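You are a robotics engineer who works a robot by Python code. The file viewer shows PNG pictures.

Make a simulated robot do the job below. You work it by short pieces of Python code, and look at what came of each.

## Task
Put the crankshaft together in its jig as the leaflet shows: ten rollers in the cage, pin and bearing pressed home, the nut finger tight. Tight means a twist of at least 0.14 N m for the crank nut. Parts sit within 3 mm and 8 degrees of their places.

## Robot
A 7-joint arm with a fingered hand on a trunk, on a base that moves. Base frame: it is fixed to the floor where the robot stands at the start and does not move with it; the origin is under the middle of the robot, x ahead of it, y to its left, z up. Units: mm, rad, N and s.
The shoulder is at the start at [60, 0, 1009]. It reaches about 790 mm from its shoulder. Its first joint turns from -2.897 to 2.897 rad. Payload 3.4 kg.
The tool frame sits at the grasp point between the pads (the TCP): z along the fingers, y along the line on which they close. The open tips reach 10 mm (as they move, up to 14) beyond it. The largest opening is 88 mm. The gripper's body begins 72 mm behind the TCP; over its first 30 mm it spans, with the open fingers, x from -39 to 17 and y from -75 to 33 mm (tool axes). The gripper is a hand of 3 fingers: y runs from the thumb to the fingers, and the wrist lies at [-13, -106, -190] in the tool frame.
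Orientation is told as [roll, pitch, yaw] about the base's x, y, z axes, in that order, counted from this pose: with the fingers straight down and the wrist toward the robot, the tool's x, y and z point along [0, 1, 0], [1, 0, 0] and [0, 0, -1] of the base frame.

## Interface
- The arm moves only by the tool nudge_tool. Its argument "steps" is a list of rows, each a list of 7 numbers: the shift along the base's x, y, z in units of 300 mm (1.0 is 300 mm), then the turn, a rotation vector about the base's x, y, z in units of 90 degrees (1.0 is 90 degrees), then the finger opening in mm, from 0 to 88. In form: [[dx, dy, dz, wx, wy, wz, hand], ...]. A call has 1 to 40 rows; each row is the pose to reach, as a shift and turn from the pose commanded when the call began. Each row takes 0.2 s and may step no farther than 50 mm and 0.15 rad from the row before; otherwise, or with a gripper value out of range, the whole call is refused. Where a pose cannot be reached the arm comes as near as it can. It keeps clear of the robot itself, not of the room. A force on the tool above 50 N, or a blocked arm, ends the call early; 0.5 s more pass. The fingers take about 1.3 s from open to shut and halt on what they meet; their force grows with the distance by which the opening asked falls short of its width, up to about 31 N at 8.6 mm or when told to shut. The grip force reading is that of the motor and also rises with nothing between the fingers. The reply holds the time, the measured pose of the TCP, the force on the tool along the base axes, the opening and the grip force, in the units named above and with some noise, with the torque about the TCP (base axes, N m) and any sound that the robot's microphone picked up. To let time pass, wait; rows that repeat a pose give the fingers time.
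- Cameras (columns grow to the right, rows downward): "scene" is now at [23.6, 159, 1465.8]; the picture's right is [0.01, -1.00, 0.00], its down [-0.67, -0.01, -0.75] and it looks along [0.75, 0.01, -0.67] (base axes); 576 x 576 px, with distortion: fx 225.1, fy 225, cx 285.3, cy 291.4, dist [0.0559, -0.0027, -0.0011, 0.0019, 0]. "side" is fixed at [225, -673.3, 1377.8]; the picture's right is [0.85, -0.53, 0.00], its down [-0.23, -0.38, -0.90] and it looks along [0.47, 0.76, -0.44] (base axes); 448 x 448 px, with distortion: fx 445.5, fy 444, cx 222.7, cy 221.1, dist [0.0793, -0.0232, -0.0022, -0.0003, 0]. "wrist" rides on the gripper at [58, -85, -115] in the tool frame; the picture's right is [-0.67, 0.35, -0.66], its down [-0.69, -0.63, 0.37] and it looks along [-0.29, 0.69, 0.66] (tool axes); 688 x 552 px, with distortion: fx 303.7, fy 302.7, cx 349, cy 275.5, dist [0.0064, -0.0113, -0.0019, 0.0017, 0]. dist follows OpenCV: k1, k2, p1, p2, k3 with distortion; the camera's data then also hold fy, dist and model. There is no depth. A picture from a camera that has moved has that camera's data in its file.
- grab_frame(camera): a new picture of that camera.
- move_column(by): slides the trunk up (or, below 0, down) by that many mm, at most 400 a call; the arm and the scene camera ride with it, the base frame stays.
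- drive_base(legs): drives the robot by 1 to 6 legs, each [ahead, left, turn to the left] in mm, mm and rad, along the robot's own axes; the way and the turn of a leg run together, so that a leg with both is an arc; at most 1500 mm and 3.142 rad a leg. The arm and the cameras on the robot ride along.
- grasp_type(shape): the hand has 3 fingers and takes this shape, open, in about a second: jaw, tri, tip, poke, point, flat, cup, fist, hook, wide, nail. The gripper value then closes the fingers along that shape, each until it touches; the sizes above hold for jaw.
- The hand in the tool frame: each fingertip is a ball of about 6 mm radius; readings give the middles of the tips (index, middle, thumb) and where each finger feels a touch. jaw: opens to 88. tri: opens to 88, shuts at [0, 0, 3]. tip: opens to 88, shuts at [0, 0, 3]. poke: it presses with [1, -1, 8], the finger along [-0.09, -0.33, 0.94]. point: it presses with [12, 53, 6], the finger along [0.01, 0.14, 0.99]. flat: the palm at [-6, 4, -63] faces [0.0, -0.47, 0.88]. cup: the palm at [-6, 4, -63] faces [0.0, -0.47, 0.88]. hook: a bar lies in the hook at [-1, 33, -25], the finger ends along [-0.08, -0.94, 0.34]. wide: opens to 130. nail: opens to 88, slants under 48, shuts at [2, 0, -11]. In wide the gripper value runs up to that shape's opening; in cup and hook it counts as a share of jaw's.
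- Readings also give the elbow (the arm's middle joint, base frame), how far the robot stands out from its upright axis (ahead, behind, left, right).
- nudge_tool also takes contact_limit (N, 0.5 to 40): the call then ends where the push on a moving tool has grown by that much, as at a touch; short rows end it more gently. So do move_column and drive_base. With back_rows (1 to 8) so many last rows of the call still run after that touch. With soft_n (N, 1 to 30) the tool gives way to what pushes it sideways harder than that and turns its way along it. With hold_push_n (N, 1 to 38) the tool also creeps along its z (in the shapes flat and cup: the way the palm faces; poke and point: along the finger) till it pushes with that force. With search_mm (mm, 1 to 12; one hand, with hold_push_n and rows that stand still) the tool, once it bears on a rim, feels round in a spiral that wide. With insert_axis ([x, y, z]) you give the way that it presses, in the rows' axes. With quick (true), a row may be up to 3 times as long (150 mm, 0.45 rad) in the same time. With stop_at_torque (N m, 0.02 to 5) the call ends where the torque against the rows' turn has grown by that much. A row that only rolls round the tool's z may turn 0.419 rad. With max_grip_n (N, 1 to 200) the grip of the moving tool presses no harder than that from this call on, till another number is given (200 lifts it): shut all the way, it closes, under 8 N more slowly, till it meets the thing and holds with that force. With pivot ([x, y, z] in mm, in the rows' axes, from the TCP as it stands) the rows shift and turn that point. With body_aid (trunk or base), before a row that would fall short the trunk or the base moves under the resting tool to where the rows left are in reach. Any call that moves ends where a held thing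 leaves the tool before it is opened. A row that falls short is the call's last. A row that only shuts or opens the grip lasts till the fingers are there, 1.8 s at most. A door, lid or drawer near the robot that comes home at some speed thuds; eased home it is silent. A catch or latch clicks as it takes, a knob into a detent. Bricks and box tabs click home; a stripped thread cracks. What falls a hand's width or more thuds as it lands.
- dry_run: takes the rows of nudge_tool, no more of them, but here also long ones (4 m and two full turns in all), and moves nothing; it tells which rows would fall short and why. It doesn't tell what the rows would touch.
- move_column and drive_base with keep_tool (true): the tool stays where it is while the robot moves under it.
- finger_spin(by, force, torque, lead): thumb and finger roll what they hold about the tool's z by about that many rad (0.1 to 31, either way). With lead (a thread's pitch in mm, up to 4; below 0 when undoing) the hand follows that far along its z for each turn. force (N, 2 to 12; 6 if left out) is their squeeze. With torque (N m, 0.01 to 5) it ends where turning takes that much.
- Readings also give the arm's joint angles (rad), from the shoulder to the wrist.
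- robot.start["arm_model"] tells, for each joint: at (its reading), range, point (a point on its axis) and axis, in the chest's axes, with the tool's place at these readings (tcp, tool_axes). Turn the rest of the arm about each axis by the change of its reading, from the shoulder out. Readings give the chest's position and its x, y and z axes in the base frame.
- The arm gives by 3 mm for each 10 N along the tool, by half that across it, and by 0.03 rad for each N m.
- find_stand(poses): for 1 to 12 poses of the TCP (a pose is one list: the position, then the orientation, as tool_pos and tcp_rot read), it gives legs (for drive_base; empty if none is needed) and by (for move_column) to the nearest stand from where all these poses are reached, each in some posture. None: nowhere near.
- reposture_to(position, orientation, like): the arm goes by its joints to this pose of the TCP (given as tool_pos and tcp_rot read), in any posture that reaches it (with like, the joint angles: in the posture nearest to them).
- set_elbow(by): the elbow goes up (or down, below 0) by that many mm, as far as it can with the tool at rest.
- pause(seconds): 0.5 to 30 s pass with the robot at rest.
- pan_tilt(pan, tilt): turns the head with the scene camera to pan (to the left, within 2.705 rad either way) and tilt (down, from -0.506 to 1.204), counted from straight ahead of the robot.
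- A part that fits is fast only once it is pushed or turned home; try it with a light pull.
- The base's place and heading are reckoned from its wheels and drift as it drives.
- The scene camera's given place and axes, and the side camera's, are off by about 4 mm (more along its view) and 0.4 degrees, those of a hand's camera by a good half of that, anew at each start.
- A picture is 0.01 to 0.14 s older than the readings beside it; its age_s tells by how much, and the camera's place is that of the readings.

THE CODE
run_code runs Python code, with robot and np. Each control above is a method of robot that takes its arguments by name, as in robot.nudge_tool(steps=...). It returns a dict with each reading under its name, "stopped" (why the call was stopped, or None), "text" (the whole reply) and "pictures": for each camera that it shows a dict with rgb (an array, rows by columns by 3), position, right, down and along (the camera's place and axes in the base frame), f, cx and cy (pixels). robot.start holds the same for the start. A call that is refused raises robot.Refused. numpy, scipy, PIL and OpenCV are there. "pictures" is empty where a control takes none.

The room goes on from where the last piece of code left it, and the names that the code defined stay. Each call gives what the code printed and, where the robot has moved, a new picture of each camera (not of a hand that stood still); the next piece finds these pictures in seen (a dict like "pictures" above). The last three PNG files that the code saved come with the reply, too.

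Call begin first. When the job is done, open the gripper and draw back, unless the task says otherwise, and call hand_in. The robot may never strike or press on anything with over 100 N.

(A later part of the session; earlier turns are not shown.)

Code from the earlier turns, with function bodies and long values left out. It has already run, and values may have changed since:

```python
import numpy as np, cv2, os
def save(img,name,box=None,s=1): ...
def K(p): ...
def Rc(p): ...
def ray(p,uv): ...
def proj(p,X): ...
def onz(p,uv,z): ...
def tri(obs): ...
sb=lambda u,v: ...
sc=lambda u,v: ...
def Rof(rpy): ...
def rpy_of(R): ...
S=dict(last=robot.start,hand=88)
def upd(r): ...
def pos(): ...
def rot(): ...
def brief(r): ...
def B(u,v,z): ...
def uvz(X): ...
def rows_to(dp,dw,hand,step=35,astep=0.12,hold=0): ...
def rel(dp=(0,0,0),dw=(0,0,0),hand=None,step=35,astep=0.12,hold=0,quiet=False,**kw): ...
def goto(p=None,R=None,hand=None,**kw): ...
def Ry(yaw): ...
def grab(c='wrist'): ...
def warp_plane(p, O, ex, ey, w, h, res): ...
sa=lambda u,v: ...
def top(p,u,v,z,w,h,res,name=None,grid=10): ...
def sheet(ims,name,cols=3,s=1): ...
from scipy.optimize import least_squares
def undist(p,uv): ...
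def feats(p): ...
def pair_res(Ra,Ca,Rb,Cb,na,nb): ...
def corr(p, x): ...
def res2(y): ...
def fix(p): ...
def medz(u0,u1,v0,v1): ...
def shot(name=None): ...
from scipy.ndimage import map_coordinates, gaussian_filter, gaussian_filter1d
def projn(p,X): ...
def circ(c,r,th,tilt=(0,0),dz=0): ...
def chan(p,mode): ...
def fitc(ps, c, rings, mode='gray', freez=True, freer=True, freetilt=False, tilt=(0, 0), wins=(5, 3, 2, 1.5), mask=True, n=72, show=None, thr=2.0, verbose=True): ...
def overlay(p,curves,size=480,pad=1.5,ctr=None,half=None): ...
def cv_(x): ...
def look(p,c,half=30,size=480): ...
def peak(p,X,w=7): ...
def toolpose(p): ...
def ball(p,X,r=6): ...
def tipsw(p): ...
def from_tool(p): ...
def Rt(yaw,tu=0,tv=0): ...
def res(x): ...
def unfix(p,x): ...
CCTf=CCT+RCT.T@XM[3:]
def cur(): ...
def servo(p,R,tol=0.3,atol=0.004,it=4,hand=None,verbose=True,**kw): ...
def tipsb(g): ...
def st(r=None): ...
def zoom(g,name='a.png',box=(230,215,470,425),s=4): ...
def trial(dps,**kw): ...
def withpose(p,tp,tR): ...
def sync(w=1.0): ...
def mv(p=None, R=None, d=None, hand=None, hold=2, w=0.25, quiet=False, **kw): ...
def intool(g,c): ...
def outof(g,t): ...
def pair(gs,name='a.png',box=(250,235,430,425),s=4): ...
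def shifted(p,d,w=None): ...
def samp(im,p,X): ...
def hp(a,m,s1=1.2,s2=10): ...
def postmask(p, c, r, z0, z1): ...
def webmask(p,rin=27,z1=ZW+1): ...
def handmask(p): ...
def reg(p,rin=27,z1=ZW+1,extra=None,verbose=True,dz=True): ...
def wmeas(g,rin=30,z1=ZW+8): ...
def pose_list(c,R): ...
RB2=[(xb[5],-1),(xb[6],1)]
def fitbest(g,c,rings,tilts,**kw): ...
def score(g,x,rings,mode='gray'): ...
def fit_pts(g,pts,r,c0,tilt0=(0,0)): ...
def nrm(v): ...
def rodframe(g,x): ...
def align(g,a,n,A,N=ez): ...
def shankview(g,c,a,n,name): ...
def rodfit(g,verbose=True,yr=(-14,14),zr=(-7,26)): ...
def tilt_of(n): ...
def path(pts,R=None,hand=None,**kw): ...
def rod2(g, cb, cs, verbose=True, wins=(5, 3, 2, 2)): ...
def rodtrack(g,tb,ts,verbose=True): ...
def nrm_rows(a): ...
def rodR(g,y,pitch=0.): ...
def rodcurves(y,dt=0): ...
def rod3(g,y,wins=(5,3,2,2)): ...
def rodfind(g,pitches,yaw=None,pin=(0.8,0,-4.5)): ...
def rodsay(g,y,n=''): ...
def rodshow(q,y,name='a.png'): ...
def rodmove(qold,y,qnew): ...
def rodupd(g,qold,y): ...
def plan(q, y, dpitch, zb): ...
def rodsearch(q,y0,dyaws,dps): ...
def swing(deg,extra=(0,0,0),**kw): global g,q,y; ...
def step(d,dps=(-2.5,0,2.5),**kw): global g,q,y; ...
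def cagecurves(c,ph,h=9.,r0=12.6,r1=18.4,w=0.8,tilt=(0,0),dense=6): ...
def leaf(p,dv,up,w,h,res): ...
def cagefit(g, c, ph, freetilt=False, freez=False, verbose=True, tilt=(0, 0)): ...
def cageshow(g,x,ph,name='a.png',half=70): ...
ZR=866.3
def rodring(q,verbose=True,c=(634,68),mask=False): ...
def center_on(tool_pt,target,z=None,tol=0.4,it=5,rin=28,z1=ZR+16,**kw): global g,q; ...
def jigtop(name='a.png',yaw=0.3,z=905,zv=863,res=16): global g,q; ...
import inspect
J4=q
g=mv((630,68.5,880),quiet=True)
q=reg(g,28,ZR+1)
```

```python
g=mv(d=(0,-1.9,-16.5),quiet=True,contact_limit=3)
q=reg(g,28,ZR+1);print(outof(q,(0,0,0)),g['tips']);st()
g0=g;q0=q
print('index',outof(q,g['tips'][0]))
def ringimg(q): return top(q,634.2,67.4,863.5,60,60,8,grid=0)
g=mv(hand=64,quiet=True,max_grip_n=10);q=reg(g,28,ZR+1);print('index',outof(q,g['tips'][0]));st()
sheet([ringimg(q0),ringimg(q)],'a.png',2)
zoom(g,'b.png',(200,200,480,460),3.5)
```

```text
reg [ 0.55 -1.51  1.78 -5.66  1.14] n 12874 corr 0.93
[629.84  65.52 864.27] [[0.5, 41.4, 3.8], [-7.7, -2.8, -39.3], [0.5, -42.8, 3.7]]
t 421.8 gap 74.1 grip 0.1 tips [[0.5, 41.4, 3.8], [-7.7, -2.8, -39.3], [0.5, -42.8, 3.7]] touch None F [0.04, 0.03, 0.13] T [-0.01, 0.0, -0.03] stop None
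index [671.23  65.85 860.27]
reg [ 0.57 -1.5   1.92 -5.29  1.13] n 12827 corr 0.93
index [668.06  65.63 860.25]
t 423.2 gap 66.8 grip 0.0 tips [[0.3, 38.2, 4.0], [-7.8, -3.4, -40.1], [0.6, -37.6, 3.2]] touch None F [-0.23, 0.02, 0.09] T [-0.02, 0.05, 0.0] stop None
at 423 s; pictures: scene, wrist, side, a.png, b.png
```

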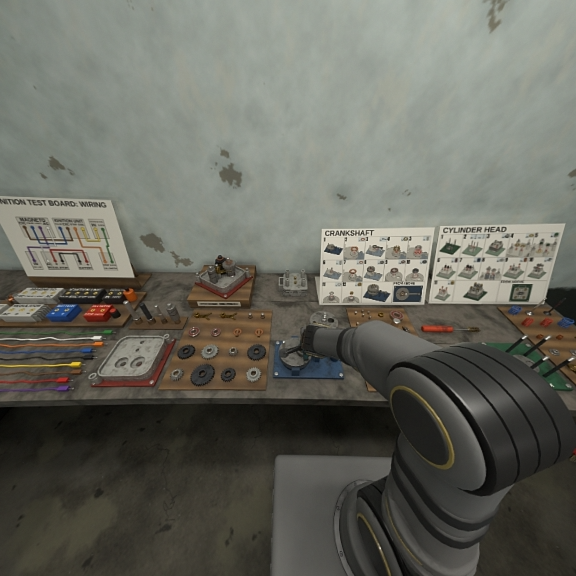

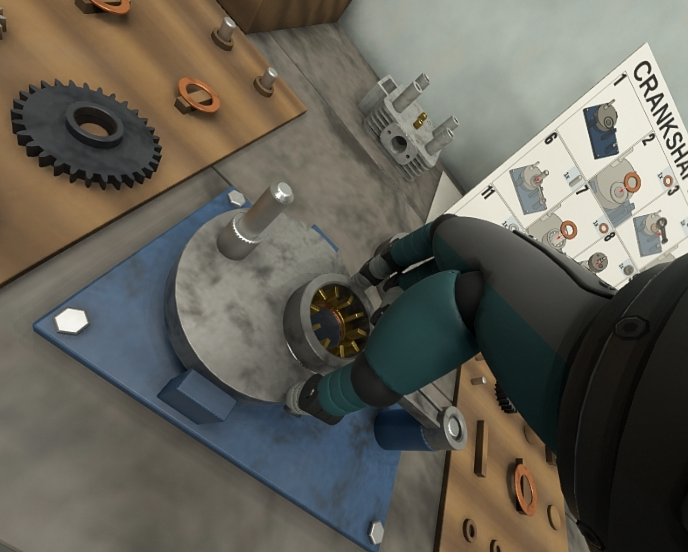

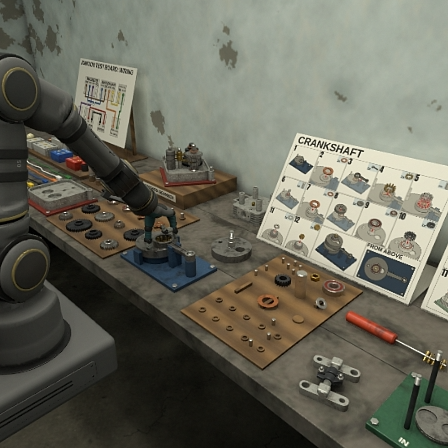

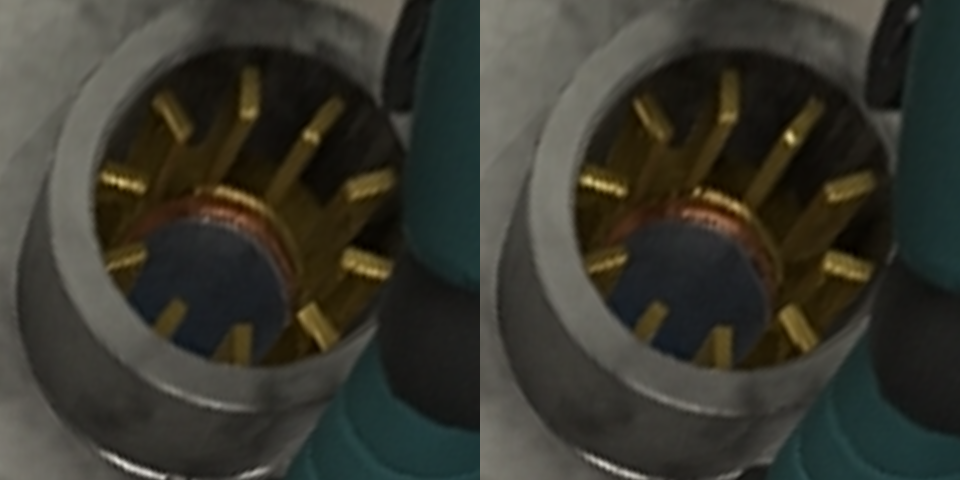

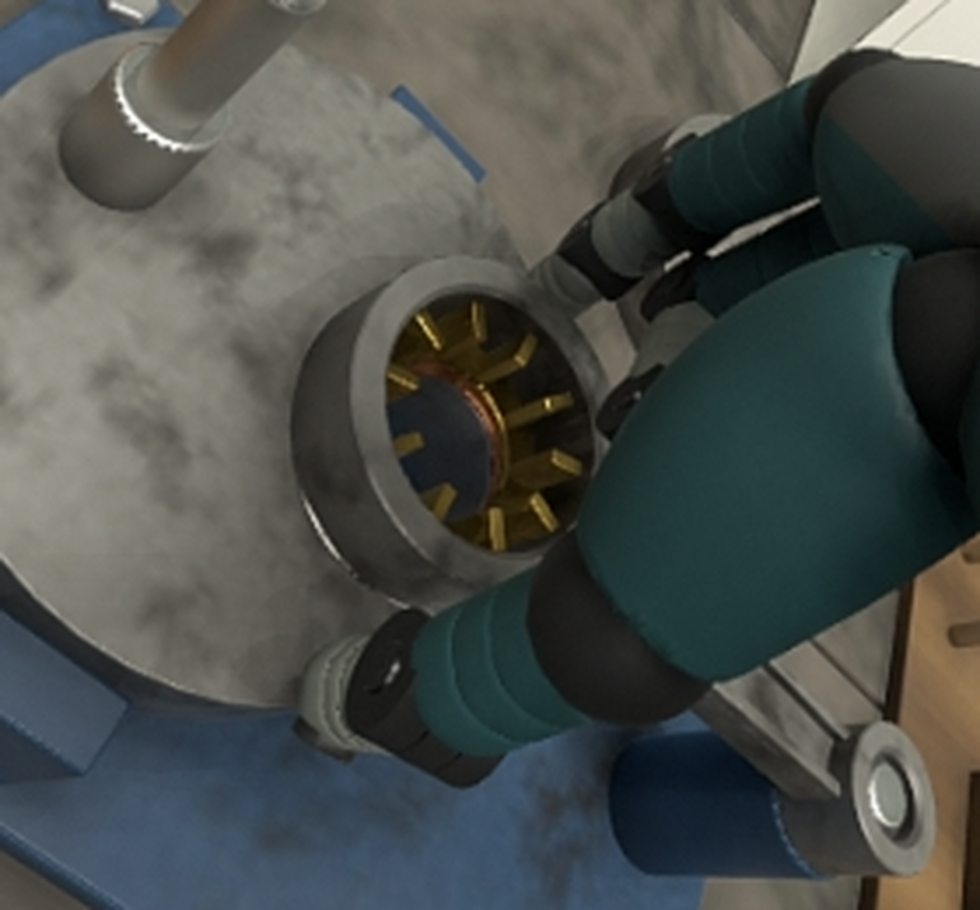

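```python
def shiftof(a,b,m,res):
    A=gaussian_filter(a.astype(float).mean(2),1.5);Bb=gaussian_filter(b.astype(float).mean(2),1.5)
    A=A-gaussian_filter(A,12);Bb=Bb-gaussian_filter(Bb,12)
    yy,xx=np.nonzero(m)
    so=least_squares(lambda y:map_coordinates(Bb,[yy+y[0],xx+y[1]],order=1)*y[2]-A[yy,xx],[1,0,1],loss='soft_l1',diff_step=None,x_scale=[1,1,.1])
    return -so.x[:2]/res
a=ringimg(q0);b=ringimg(q)
yy,xx=np.mgrid[:480,:480];rr=np.hypot(yy-215,xx-245)
print('rod',shiftof(a,b,(rr>135)&(rr<200)&(xx<330),8),'fins',shiftof(a,b,(rr>95)&(rr<145)&(xx<380),8),'web',shiftof(a,b,(xx<50)&(yy<200)|(xx<120)&(yy<40),8),'washer',shiftof(a,b,(np.hypot(yy-215,xx-215)<45),8))
```

```text
rod [-0.45  0.  ] fins [-0.35 -0.01] web [-0.05 -0.08] washer [-0.25 -0.06]
at 423 s; pictures: none, as the robot has not moved
```

```python
g=mv(hand=70,quiet=True)
g=mv(hand=62.6,quiet=True);q=reg(g,28,ZR+1);print('index',outof(q,g['tips'][0]));st()
b=ringimg(q)
print('rod',shiftof(a,b,(rr>135)&(rr<200)&(xx<330),8),'fins',shiftof(a,b,(rr>95)&(rr<145)&(xx<380),8),'web',shiftof(a,b,(xx<50)&(yy<200)|(xx<120)&(yy<40),8))
g=mv(hand=74,quiet=True)
g=mv(d=(0,0,40),quiet=True)
q=jigtop('a.png',yaw=0.3,z=900);J4=q;x=rodring(q)
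```

```text
reg [ 0.59 -1.58  1.94 -4.86  1.13] n 12884 corr 0.93
index [666.8   64.66 860.4 ]
t 425.2 gap 63.6 grip 0.1 tips [[-0.7, 36.9, 3.9], [-6.9, -3.3, -38.4], [0.1, -36.9, 2.7]] touch None F [0.03, -0.05, -0.04] T [0.0, 0.0, 0.0] stop None
rod [-0.82 -0.02] fins [-0.71 -0.04] web [-0.15 -0.13]
reg [-1.57 -1.8   1.4  -1.54  1.1 ] n 7948 corr 0.91
c [634.17  67.28 866.3 ] tilt [0. 0.] dia [50.4 41.3] n 65 med 0.27
at 429 s; pictures: scene, wrist, side, a.png
```

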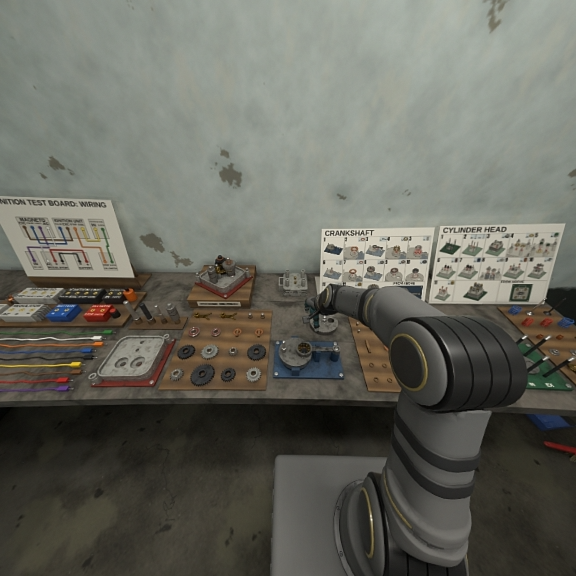

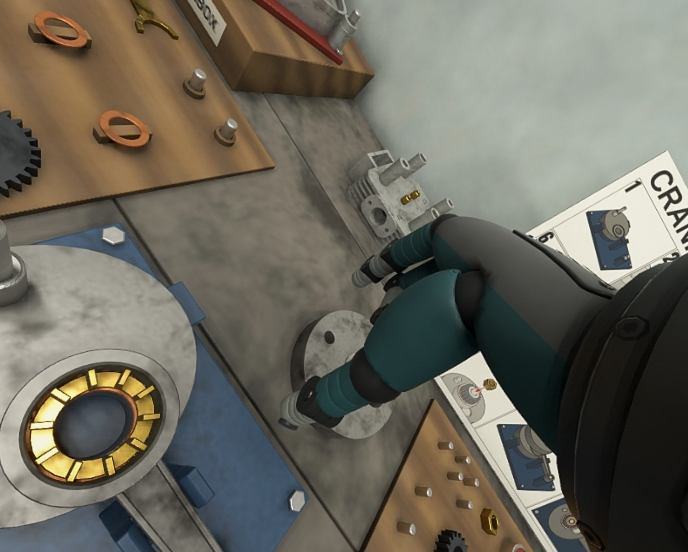

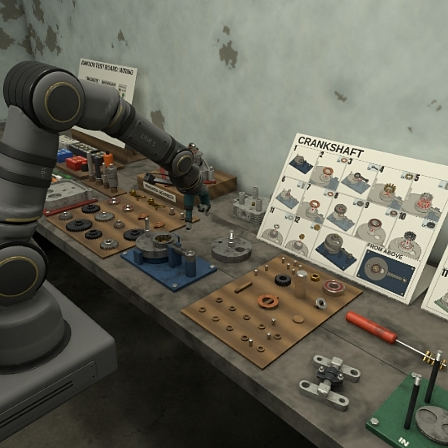

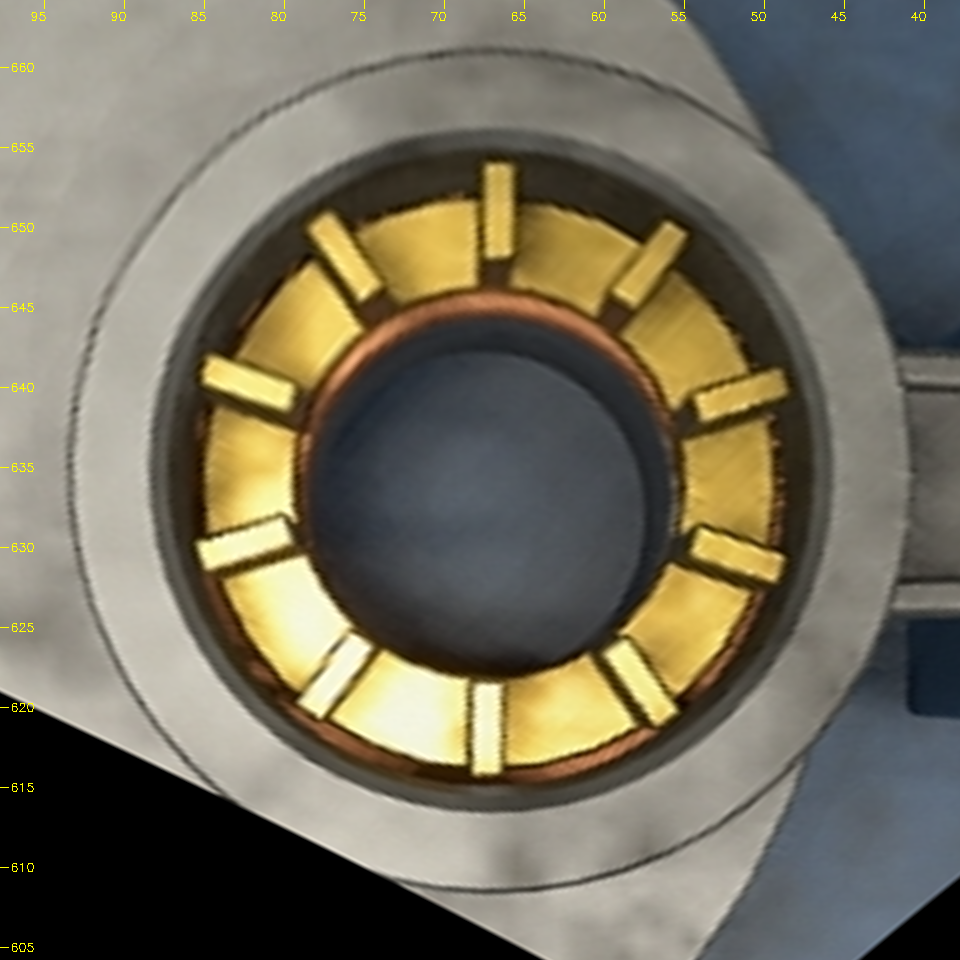

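```python
r=upd(robot.grasp_type(shape='nail'));S['hand']=88
g=mv(hand=16,quiet=True,max_grip_n=30)
def camover(u,v,z,yaw=0.0):
    R_=Ry(yaw);c=np.array([u,v,0])-uvz(R_@CCTf);return mv((c[0],c[1],z),R_,quiet=True)
g=mv(d=(0,0,20),quiet=True)
g=mv((760,-150,915),Ry(0),quiet=True)
T=[]
g=camover(735,-125,890,0);T.append(g)
g=mv((800,-165,850),Ry(0),quiet=True);T.append(g)
g=mv((800,-165,850),Ry(0.6),quiet=True);T.append(g)
sheet([t['rgb'] for t in T],'a.png',2)
st()
```

```text
t 439.1 gap 15.9 grip 0.0 tips [[2.1, 14.2, -11.0], [-6.9, -3.3, -38.4], [2.0, -14.1, -11.4]] touch None F [-0.1, -0.25, 0.1] T [-0.01, -0.03, 0.05] stop None
at 439 s; pictures: scene, wrist, side, a.png
```

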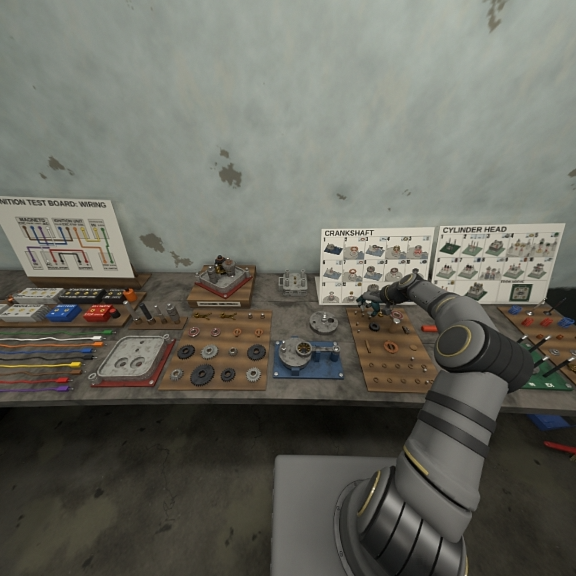

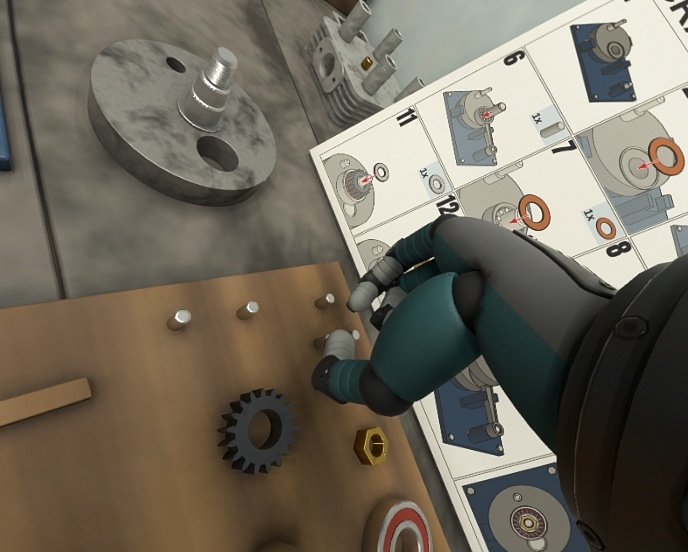

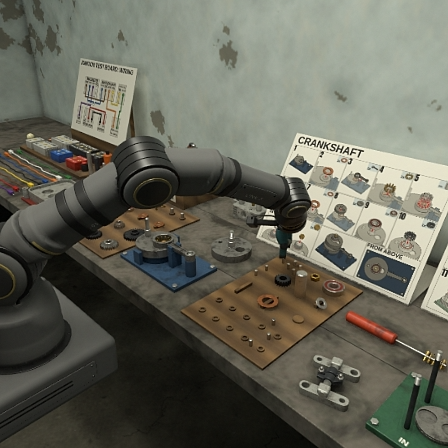

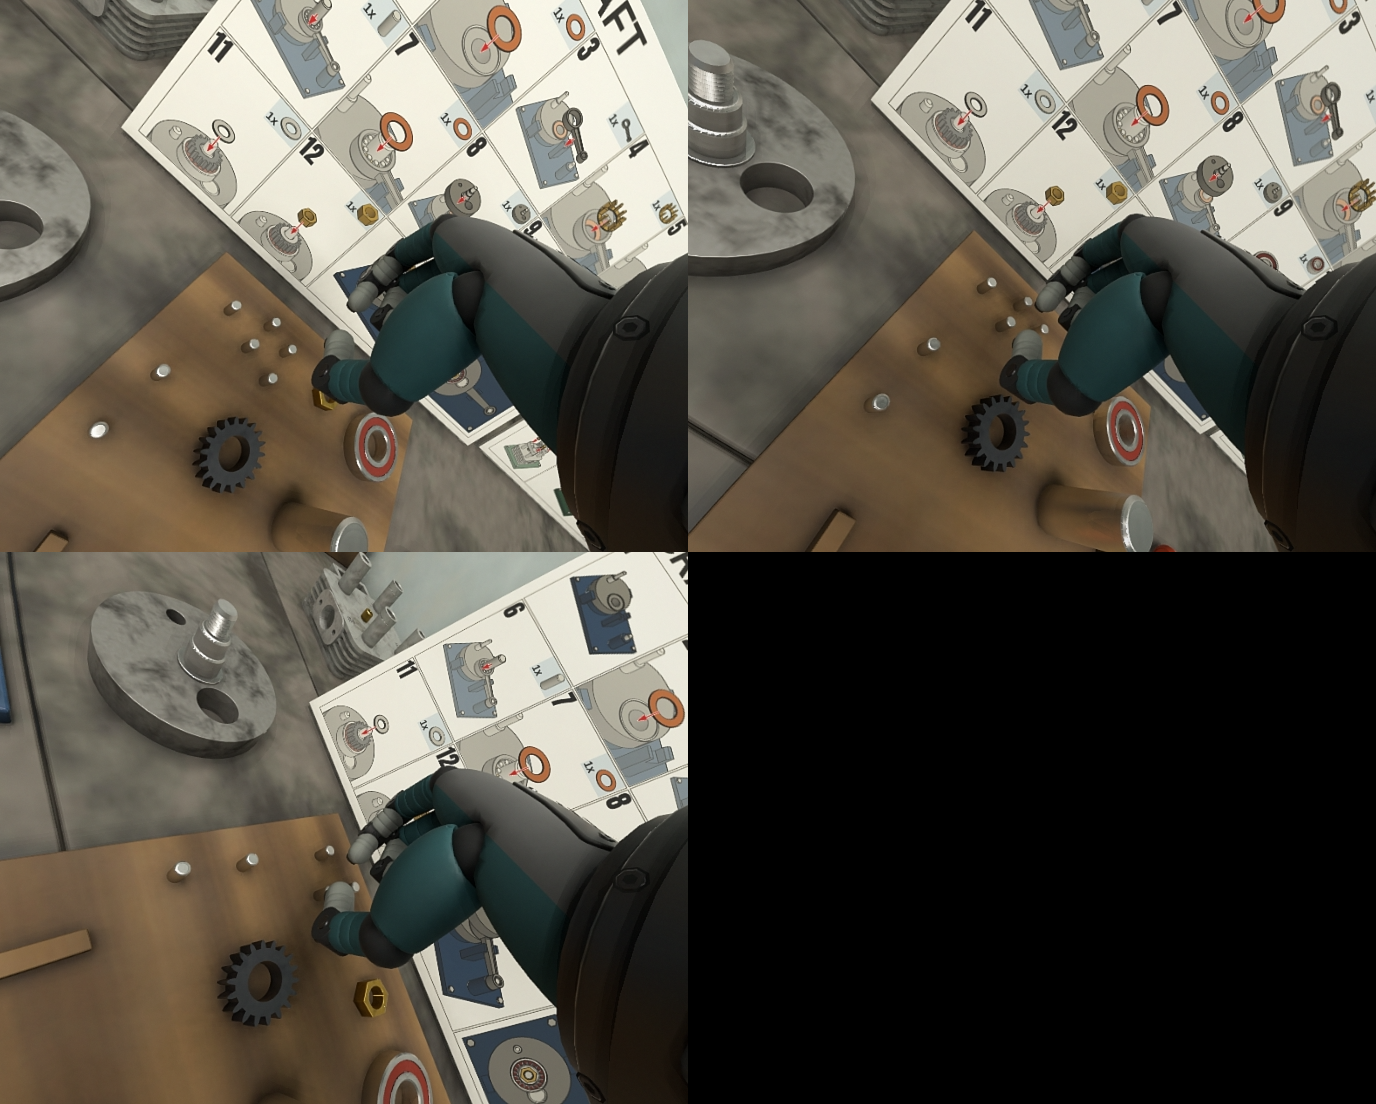

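```python
RL=[(742.5,-137),(776.7,-140.4),(832,-147.3),(819.4,-172),(841.8,-176),(833.7,-196.3),(808.7,-195)]
for c in RL:
    obs=[(t,peak(t,B(c[0],c[1],819))) for t in T];obs=[o for o in obs if o[1] is not None]
    if len(obs)>1:
        X,res=tri(obs);print(c,uvz(X),res,[uvz(onz(t,p_,819))[:2] for t,p_ in obs])
    else: print(c,[uvz(onz(t,p_,819))[:2] for t,p_ in obs])
ims=[top(t,743,-136.5,819,24,24,20,grid=2) for t in T]+[top(t,777,-140,819,24,24,20,grid=2) for t in T]
sheet(ims,'a.png',3)
```

```text
(742.5, -137) [ 741.81 -134.71  818.87] [0.18, 0.56, 0.72] [array([ 741.68, -134.58]), array([ 741.23, -134.52]), array([ 742.45, -134.99])]
(776.7, -140.4) [ 776.29 -138.07  818.72] [0.26, 0.55, 0.8] [array([ 775.96, -137.98]), array([ 775.65, -137.68]), array([ 776.96, -138.41])]
(832, -147.3) [ 831.58 -144.69  819.48] [0.41, 0.12, 0.33] [array([ 831.67, -144.35]), array([ 831.92, -144.92]), array([ 832.29, -144.87])]
(819.4, -172) [ 819.9  -170.34  820.46] [1.79, 1.47, 3.24] [array([ 819.15, -169.29]), array([ 819.48, -169.74]), array([ 824.51, -172.51])]
(841.8, -176) [ 840.57 -172.71  820.52] [0.11, 0.11] [array([ 841.52, -173.01]), array([ 841.83, -173.48])]
(833.7, -196.3) [array([ 833.59, -193.96])]
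(808.7, -195) [array([ 808.82, -192.57])]
at 439 s; pictures: a.png
```

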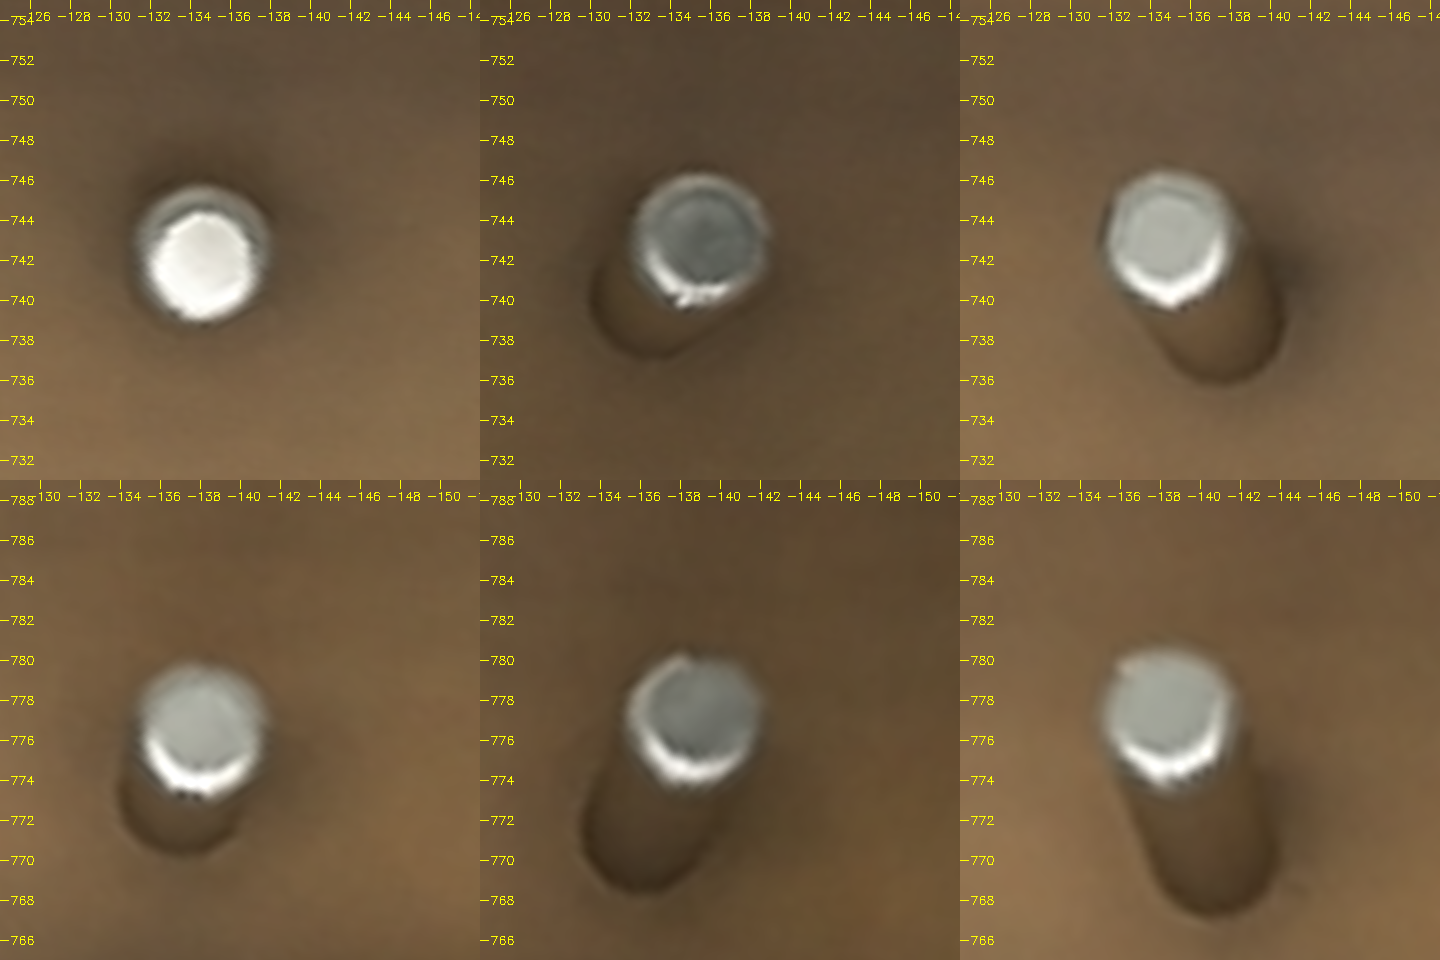

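```python
RR=3.35;ZT=819.0
def rtop(g,c,z=ZT,verbose=False):
    x=fitc([g],(c[0],c[1],z-0.9),[(RR,1)],mode='blue',freez=False,freer=False,wins=(4,2.5,1.5),mask=False,n=36,verbose=verbose)
    return np.array([x[0],x[1],z])
th24=np.linspace(0,2*np.pi,24,endpoint=False)
def rshow(g,c,half=32): return overlay(g,[circ(c,RR,th24,dz=-0.9),circ(c,RR,th24,dz=-12.1)],size=480,half=half,ctr=np.array([345.,328.]))
def tcp_for(pt,tool_pt,R): return np.array(pt,float)-uvz(R@np.array(tool_pt,float))
c=np.array([742.7,-134.8,ZT])
g=mv(tcp_for(c+[0,0,25],(2,0,-11),Ry(0)),Ry(0),quiet=True)
g=mv(tcp_for(c+[0,0,9],(2,0,-11),Ry(0)),quiet=True)
gs=[g]+[shot() for i in range(3)]
for t in gs:
    c1=rtop(t,c);print(c1,intool(t,c1),uvz(toolpose(t)[0]),uvz(t['tool'][0]))
sheet([rshow(t,rtop(t,c)) for t in gs[:2]],'a.png',2);st()
```

```text
[ 744.67 -136.05  819.  ] [ 0.31  1.59 -2.32] [ 743.1  -136.35  816.67] [ 743.42 -136.65  817.7 ]
[ 744.69 -136.05  819.  ] [ 0.31  1.6  -2.32] [ 743.1  -136.35  816.67] [ 743.42 -136.65  817.7 ]
[ 744.67 -136.06  819.  ] [ 0.3   1.58 -2.32] [ 743.1  -136.35  816.67] [ 743.42 -136.65  817.7 ]
[ 744.68 -136.05  819.  ] [ 0.31  1.59 -2.32] [ 743.1  -136.35  816.67] [ 743.42 -136.65  817.7 ]
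t 441.4 gap 15.9 grip 0.0 tips [[2.1, 14.2, -11.0], [-6.9, -3.3, -38.4], [2.0, -14.1, -11.4]] touch None F [0.3, 0.28, -0.35] T [-0.01, 0.0, 0.04] stop None
at 441 s; pictures: scene, wrist, side, a.png
```

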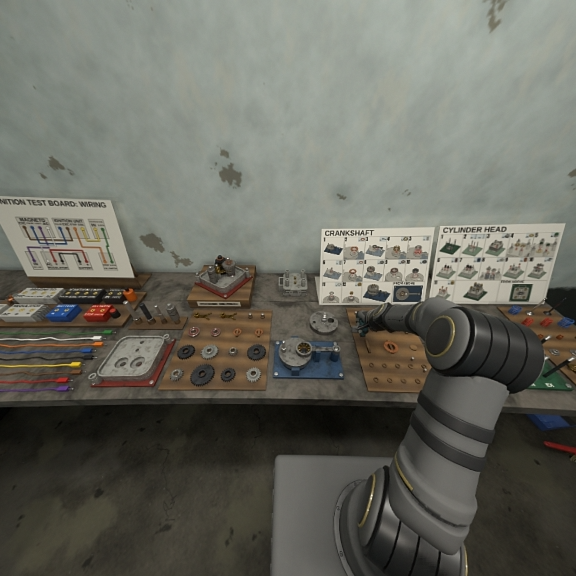

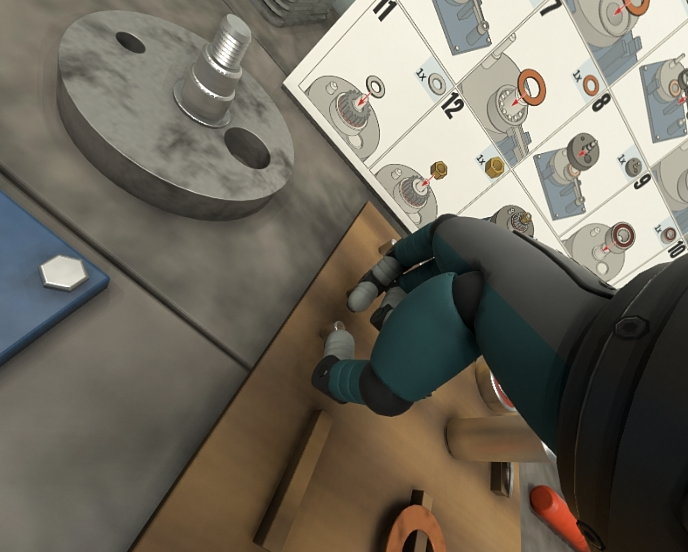

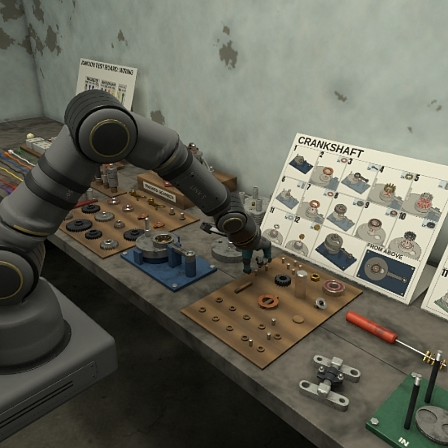

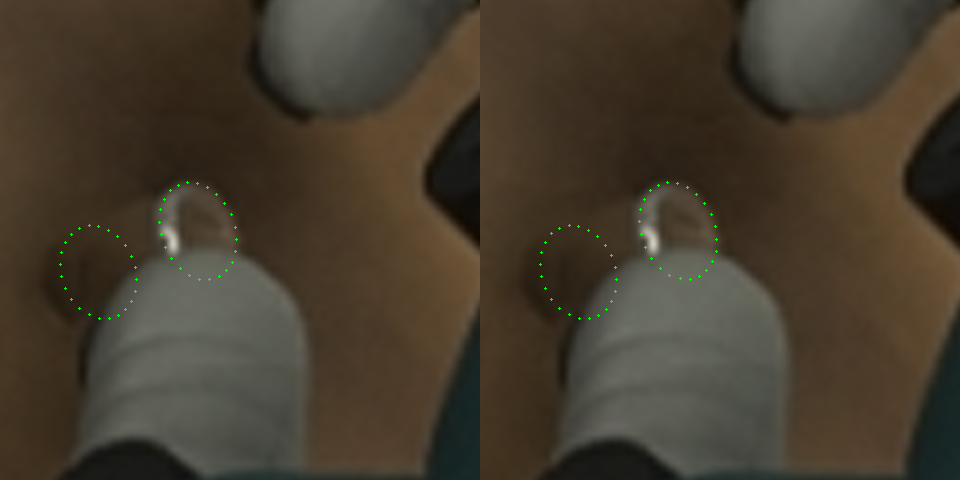

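```python
K=list(T)+[gs[0]]
g=mv(d=(0,0,25),quiet=True);K.append(g)
for p_,y_ in [((745,-140,885),0),((800,-200,890),0),((800,-280,890),0),((740,-260,895),0),((690,-210,860),0),((640,-285,850),0),((600,-295,840),0),((560,-285,845),0),((600,-220,860),0),((680,-150,860),0),((700,-90,900),0),((660,-20,910),0),((640,40,905),0),((634,67,885),0),((650,70,900),0),((700,60,915),0),((770,-20,910),0),((720,-100,900),0)]:
    g=mv(p_,Ry(y_),quiet=True);K.append(g)
sheet([k['rgb'] for k in K[4:]],'a.png',5,s=0.5);st()
```

```text
t 462.1 gap 15.9 grip 0.1 tips [[2.1, 14.2, -11.0], [-6.9, -3.3, -38.4], [2.0, -14.1, -11.4]] touch None F [-0.19, -0.05, -0.06] T [0.01, -0.01, -0.01] stop None
at 462 s; pictures: scene, wrist, side, a.png
```

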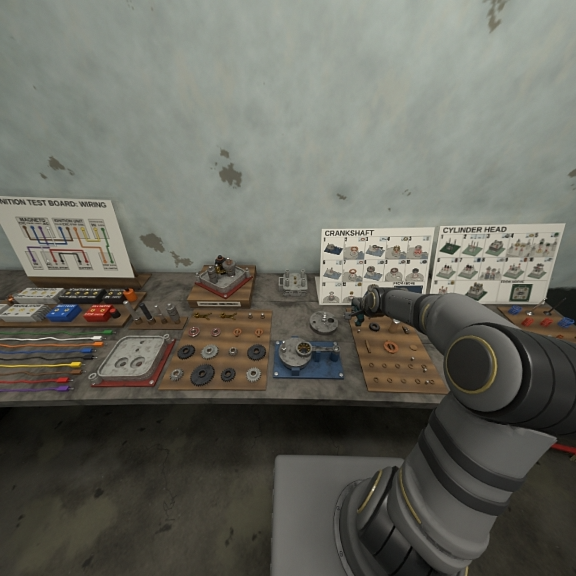

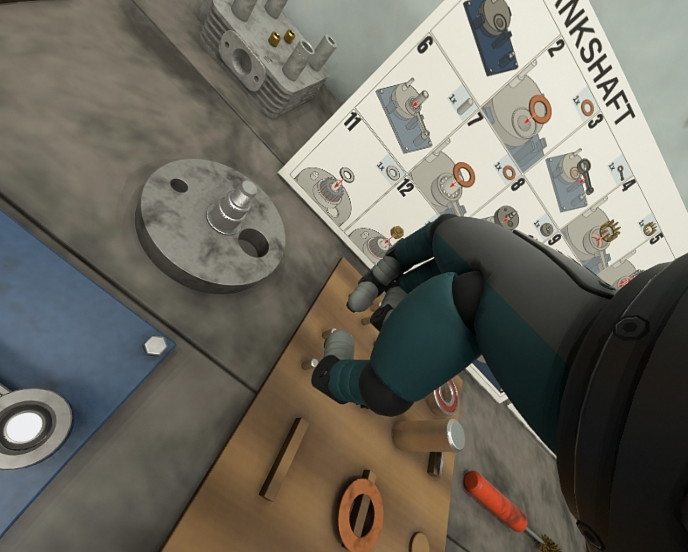

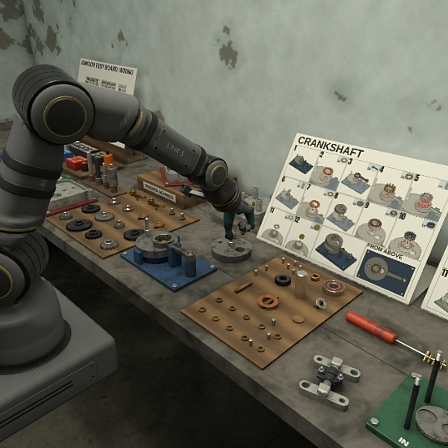

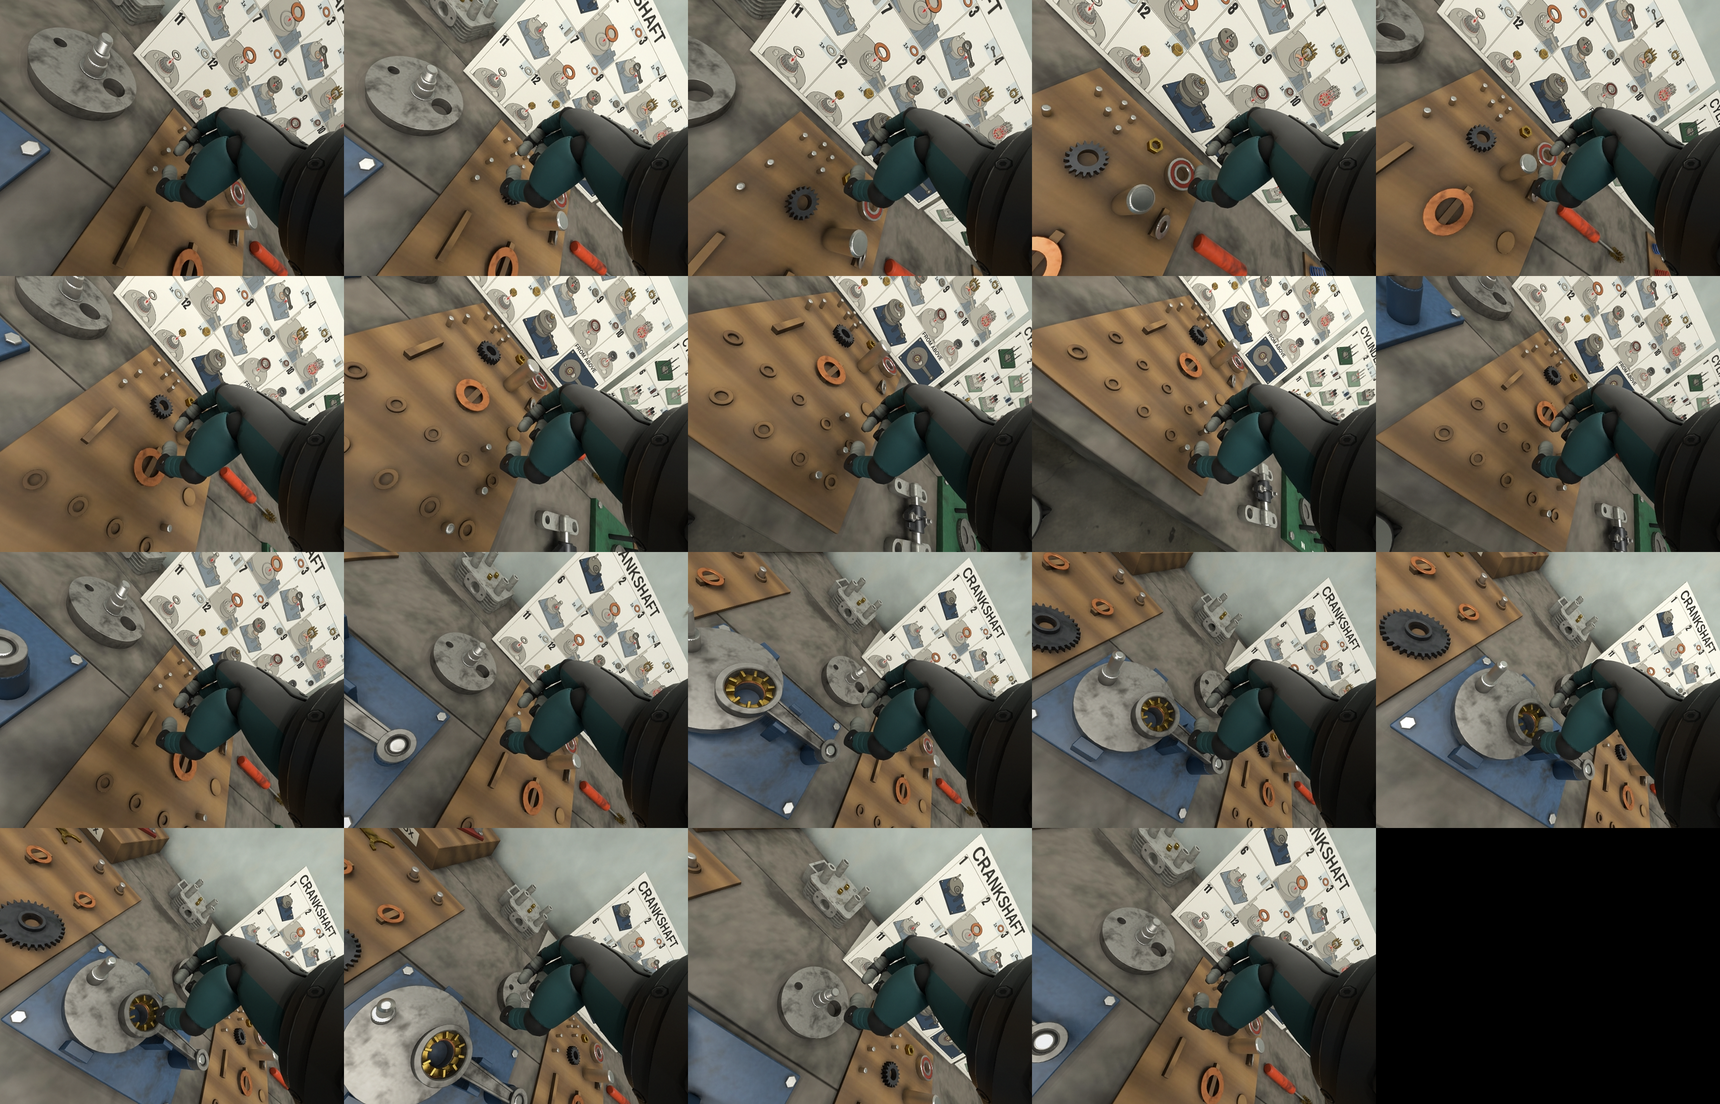

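```python
KF=K
def K(p): return np.array([[p['f'],0,p['cx']],[0,p['fy'],p['cy']],[0,0,1.]])
import time, scipy.sparse as sp, scipy.sparse.linalg as spl
SIFT=cv2.SIFT_create(contrastThreshold=0.008,edgeThreshold=8,enable_precise_upscale=True) if 'enable_precise_upscale' in (cv2.SIFT_create.__doc__ or '') else cv2.SIFT_create(contrastThreshold=0.008,edgeThreshold=8)
print('precise' , 'enable_precise_upscale' in (cv2.SIFT_create.__doc__ or ''),cv2.__version__)
PRE='enable_precise_upscale' in (cv2.SIFT_create.__doc__ or '')
def feat(p):
    if 'kp' in p: return p
    gr=cv2.cvtColor(p['rgb'],cv2.COLOR_RGB2GRAY);gr=(255*(gr/255.)**0.7).astype(np.uint8)
    m=cv2.erode(handmask(p),np.ones((9,9),np.uint8))
    k,d=SIFT.detectAndCompute(gr,m)
    xy=np.array([a.pt for a in k])-(0 if PRE else 0.25);sz=np.array([a.size for a in k]);rs=np.array([a.response for a in k])
    ok=sz<14
    xy,sz,d=xy[ok],sz[ok],d[ok]
    d=np.sqrt(d/np.maximum(d.sum(1,keepdims=True),1e-6)).astype(np.float32)
    n=cv2.undistortPointsIter(xy[:,None],K(p),np.array(p['dist'],float),None,None,(3,50,1e-9))[:,0]
    p['kp']=xy;p['kn']=n;p['kd']=d;p['ks']=sz;return p
t0=time.time()
for k in KF: feat(k)
print([len(k['kp']) for k in KF],time.time()-t0)
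def rays(p):
    d=np.c_[p['kn'],np.ones(len(p['kn']))]@Rc(p);return d/np.linalg.norm(d,axis=1)[:,None]
def match(a,b,tol=0.016):
    da,db=rays(a),rays(b);t=b['position']-a['position'];L=np.linalg.norm(t)
    Sm=a['kd']@b['kd'].T
    n=np.cross(t/L,da);n/=np.linalg.norm(n,axis=1)[:,None]
    E=abs(n@db.T)<tol+2.0/L*0.4
    Sm=np.where(E,Sm,0)
    j=Sm.argmax(1);s1=Sm.max(1);i2=Sm.argmax(0)
    S2=Sm.copy();near=np.linalg.norm(b['kp'][j][:,None]-b['kp'][None],axis=2)<2;S2[near]=0;s2=S2.max(1)
    ok=(i2[j]==np.arange(len(j)))&(s1>0.92)&(np.sqrt(np.maximum(2-2*s1,0))<0.75*np.sqrt(2-2*s2))
    return np.c_[np.nonzero(ok)[0],j[ok]]
MT={}
for i in range(len(KF)):
    for j in range(i+1,len(KF)):
        if np.linalg.norm(KF[i]['position']-KF[j]['position'])<170: MT[i,j]=match(KF[i],KF[j])
print(len(MT),sum(len(m) for m in MT.values()),time.time()-t0)
```

```text
precise True 4.12.0
[1080, 964, 974, 987, 1235, 1351, 1052, 915, 1157, 1026, 864, 924, 1058, 1052, 1111, 1405, 1628, 1519, 1507, 1526, 1528, 1276, 1308] 4.5177013874053955
128 26943 13.021902561187744
at 462 s; pictures: none, as the robot has not moved
```

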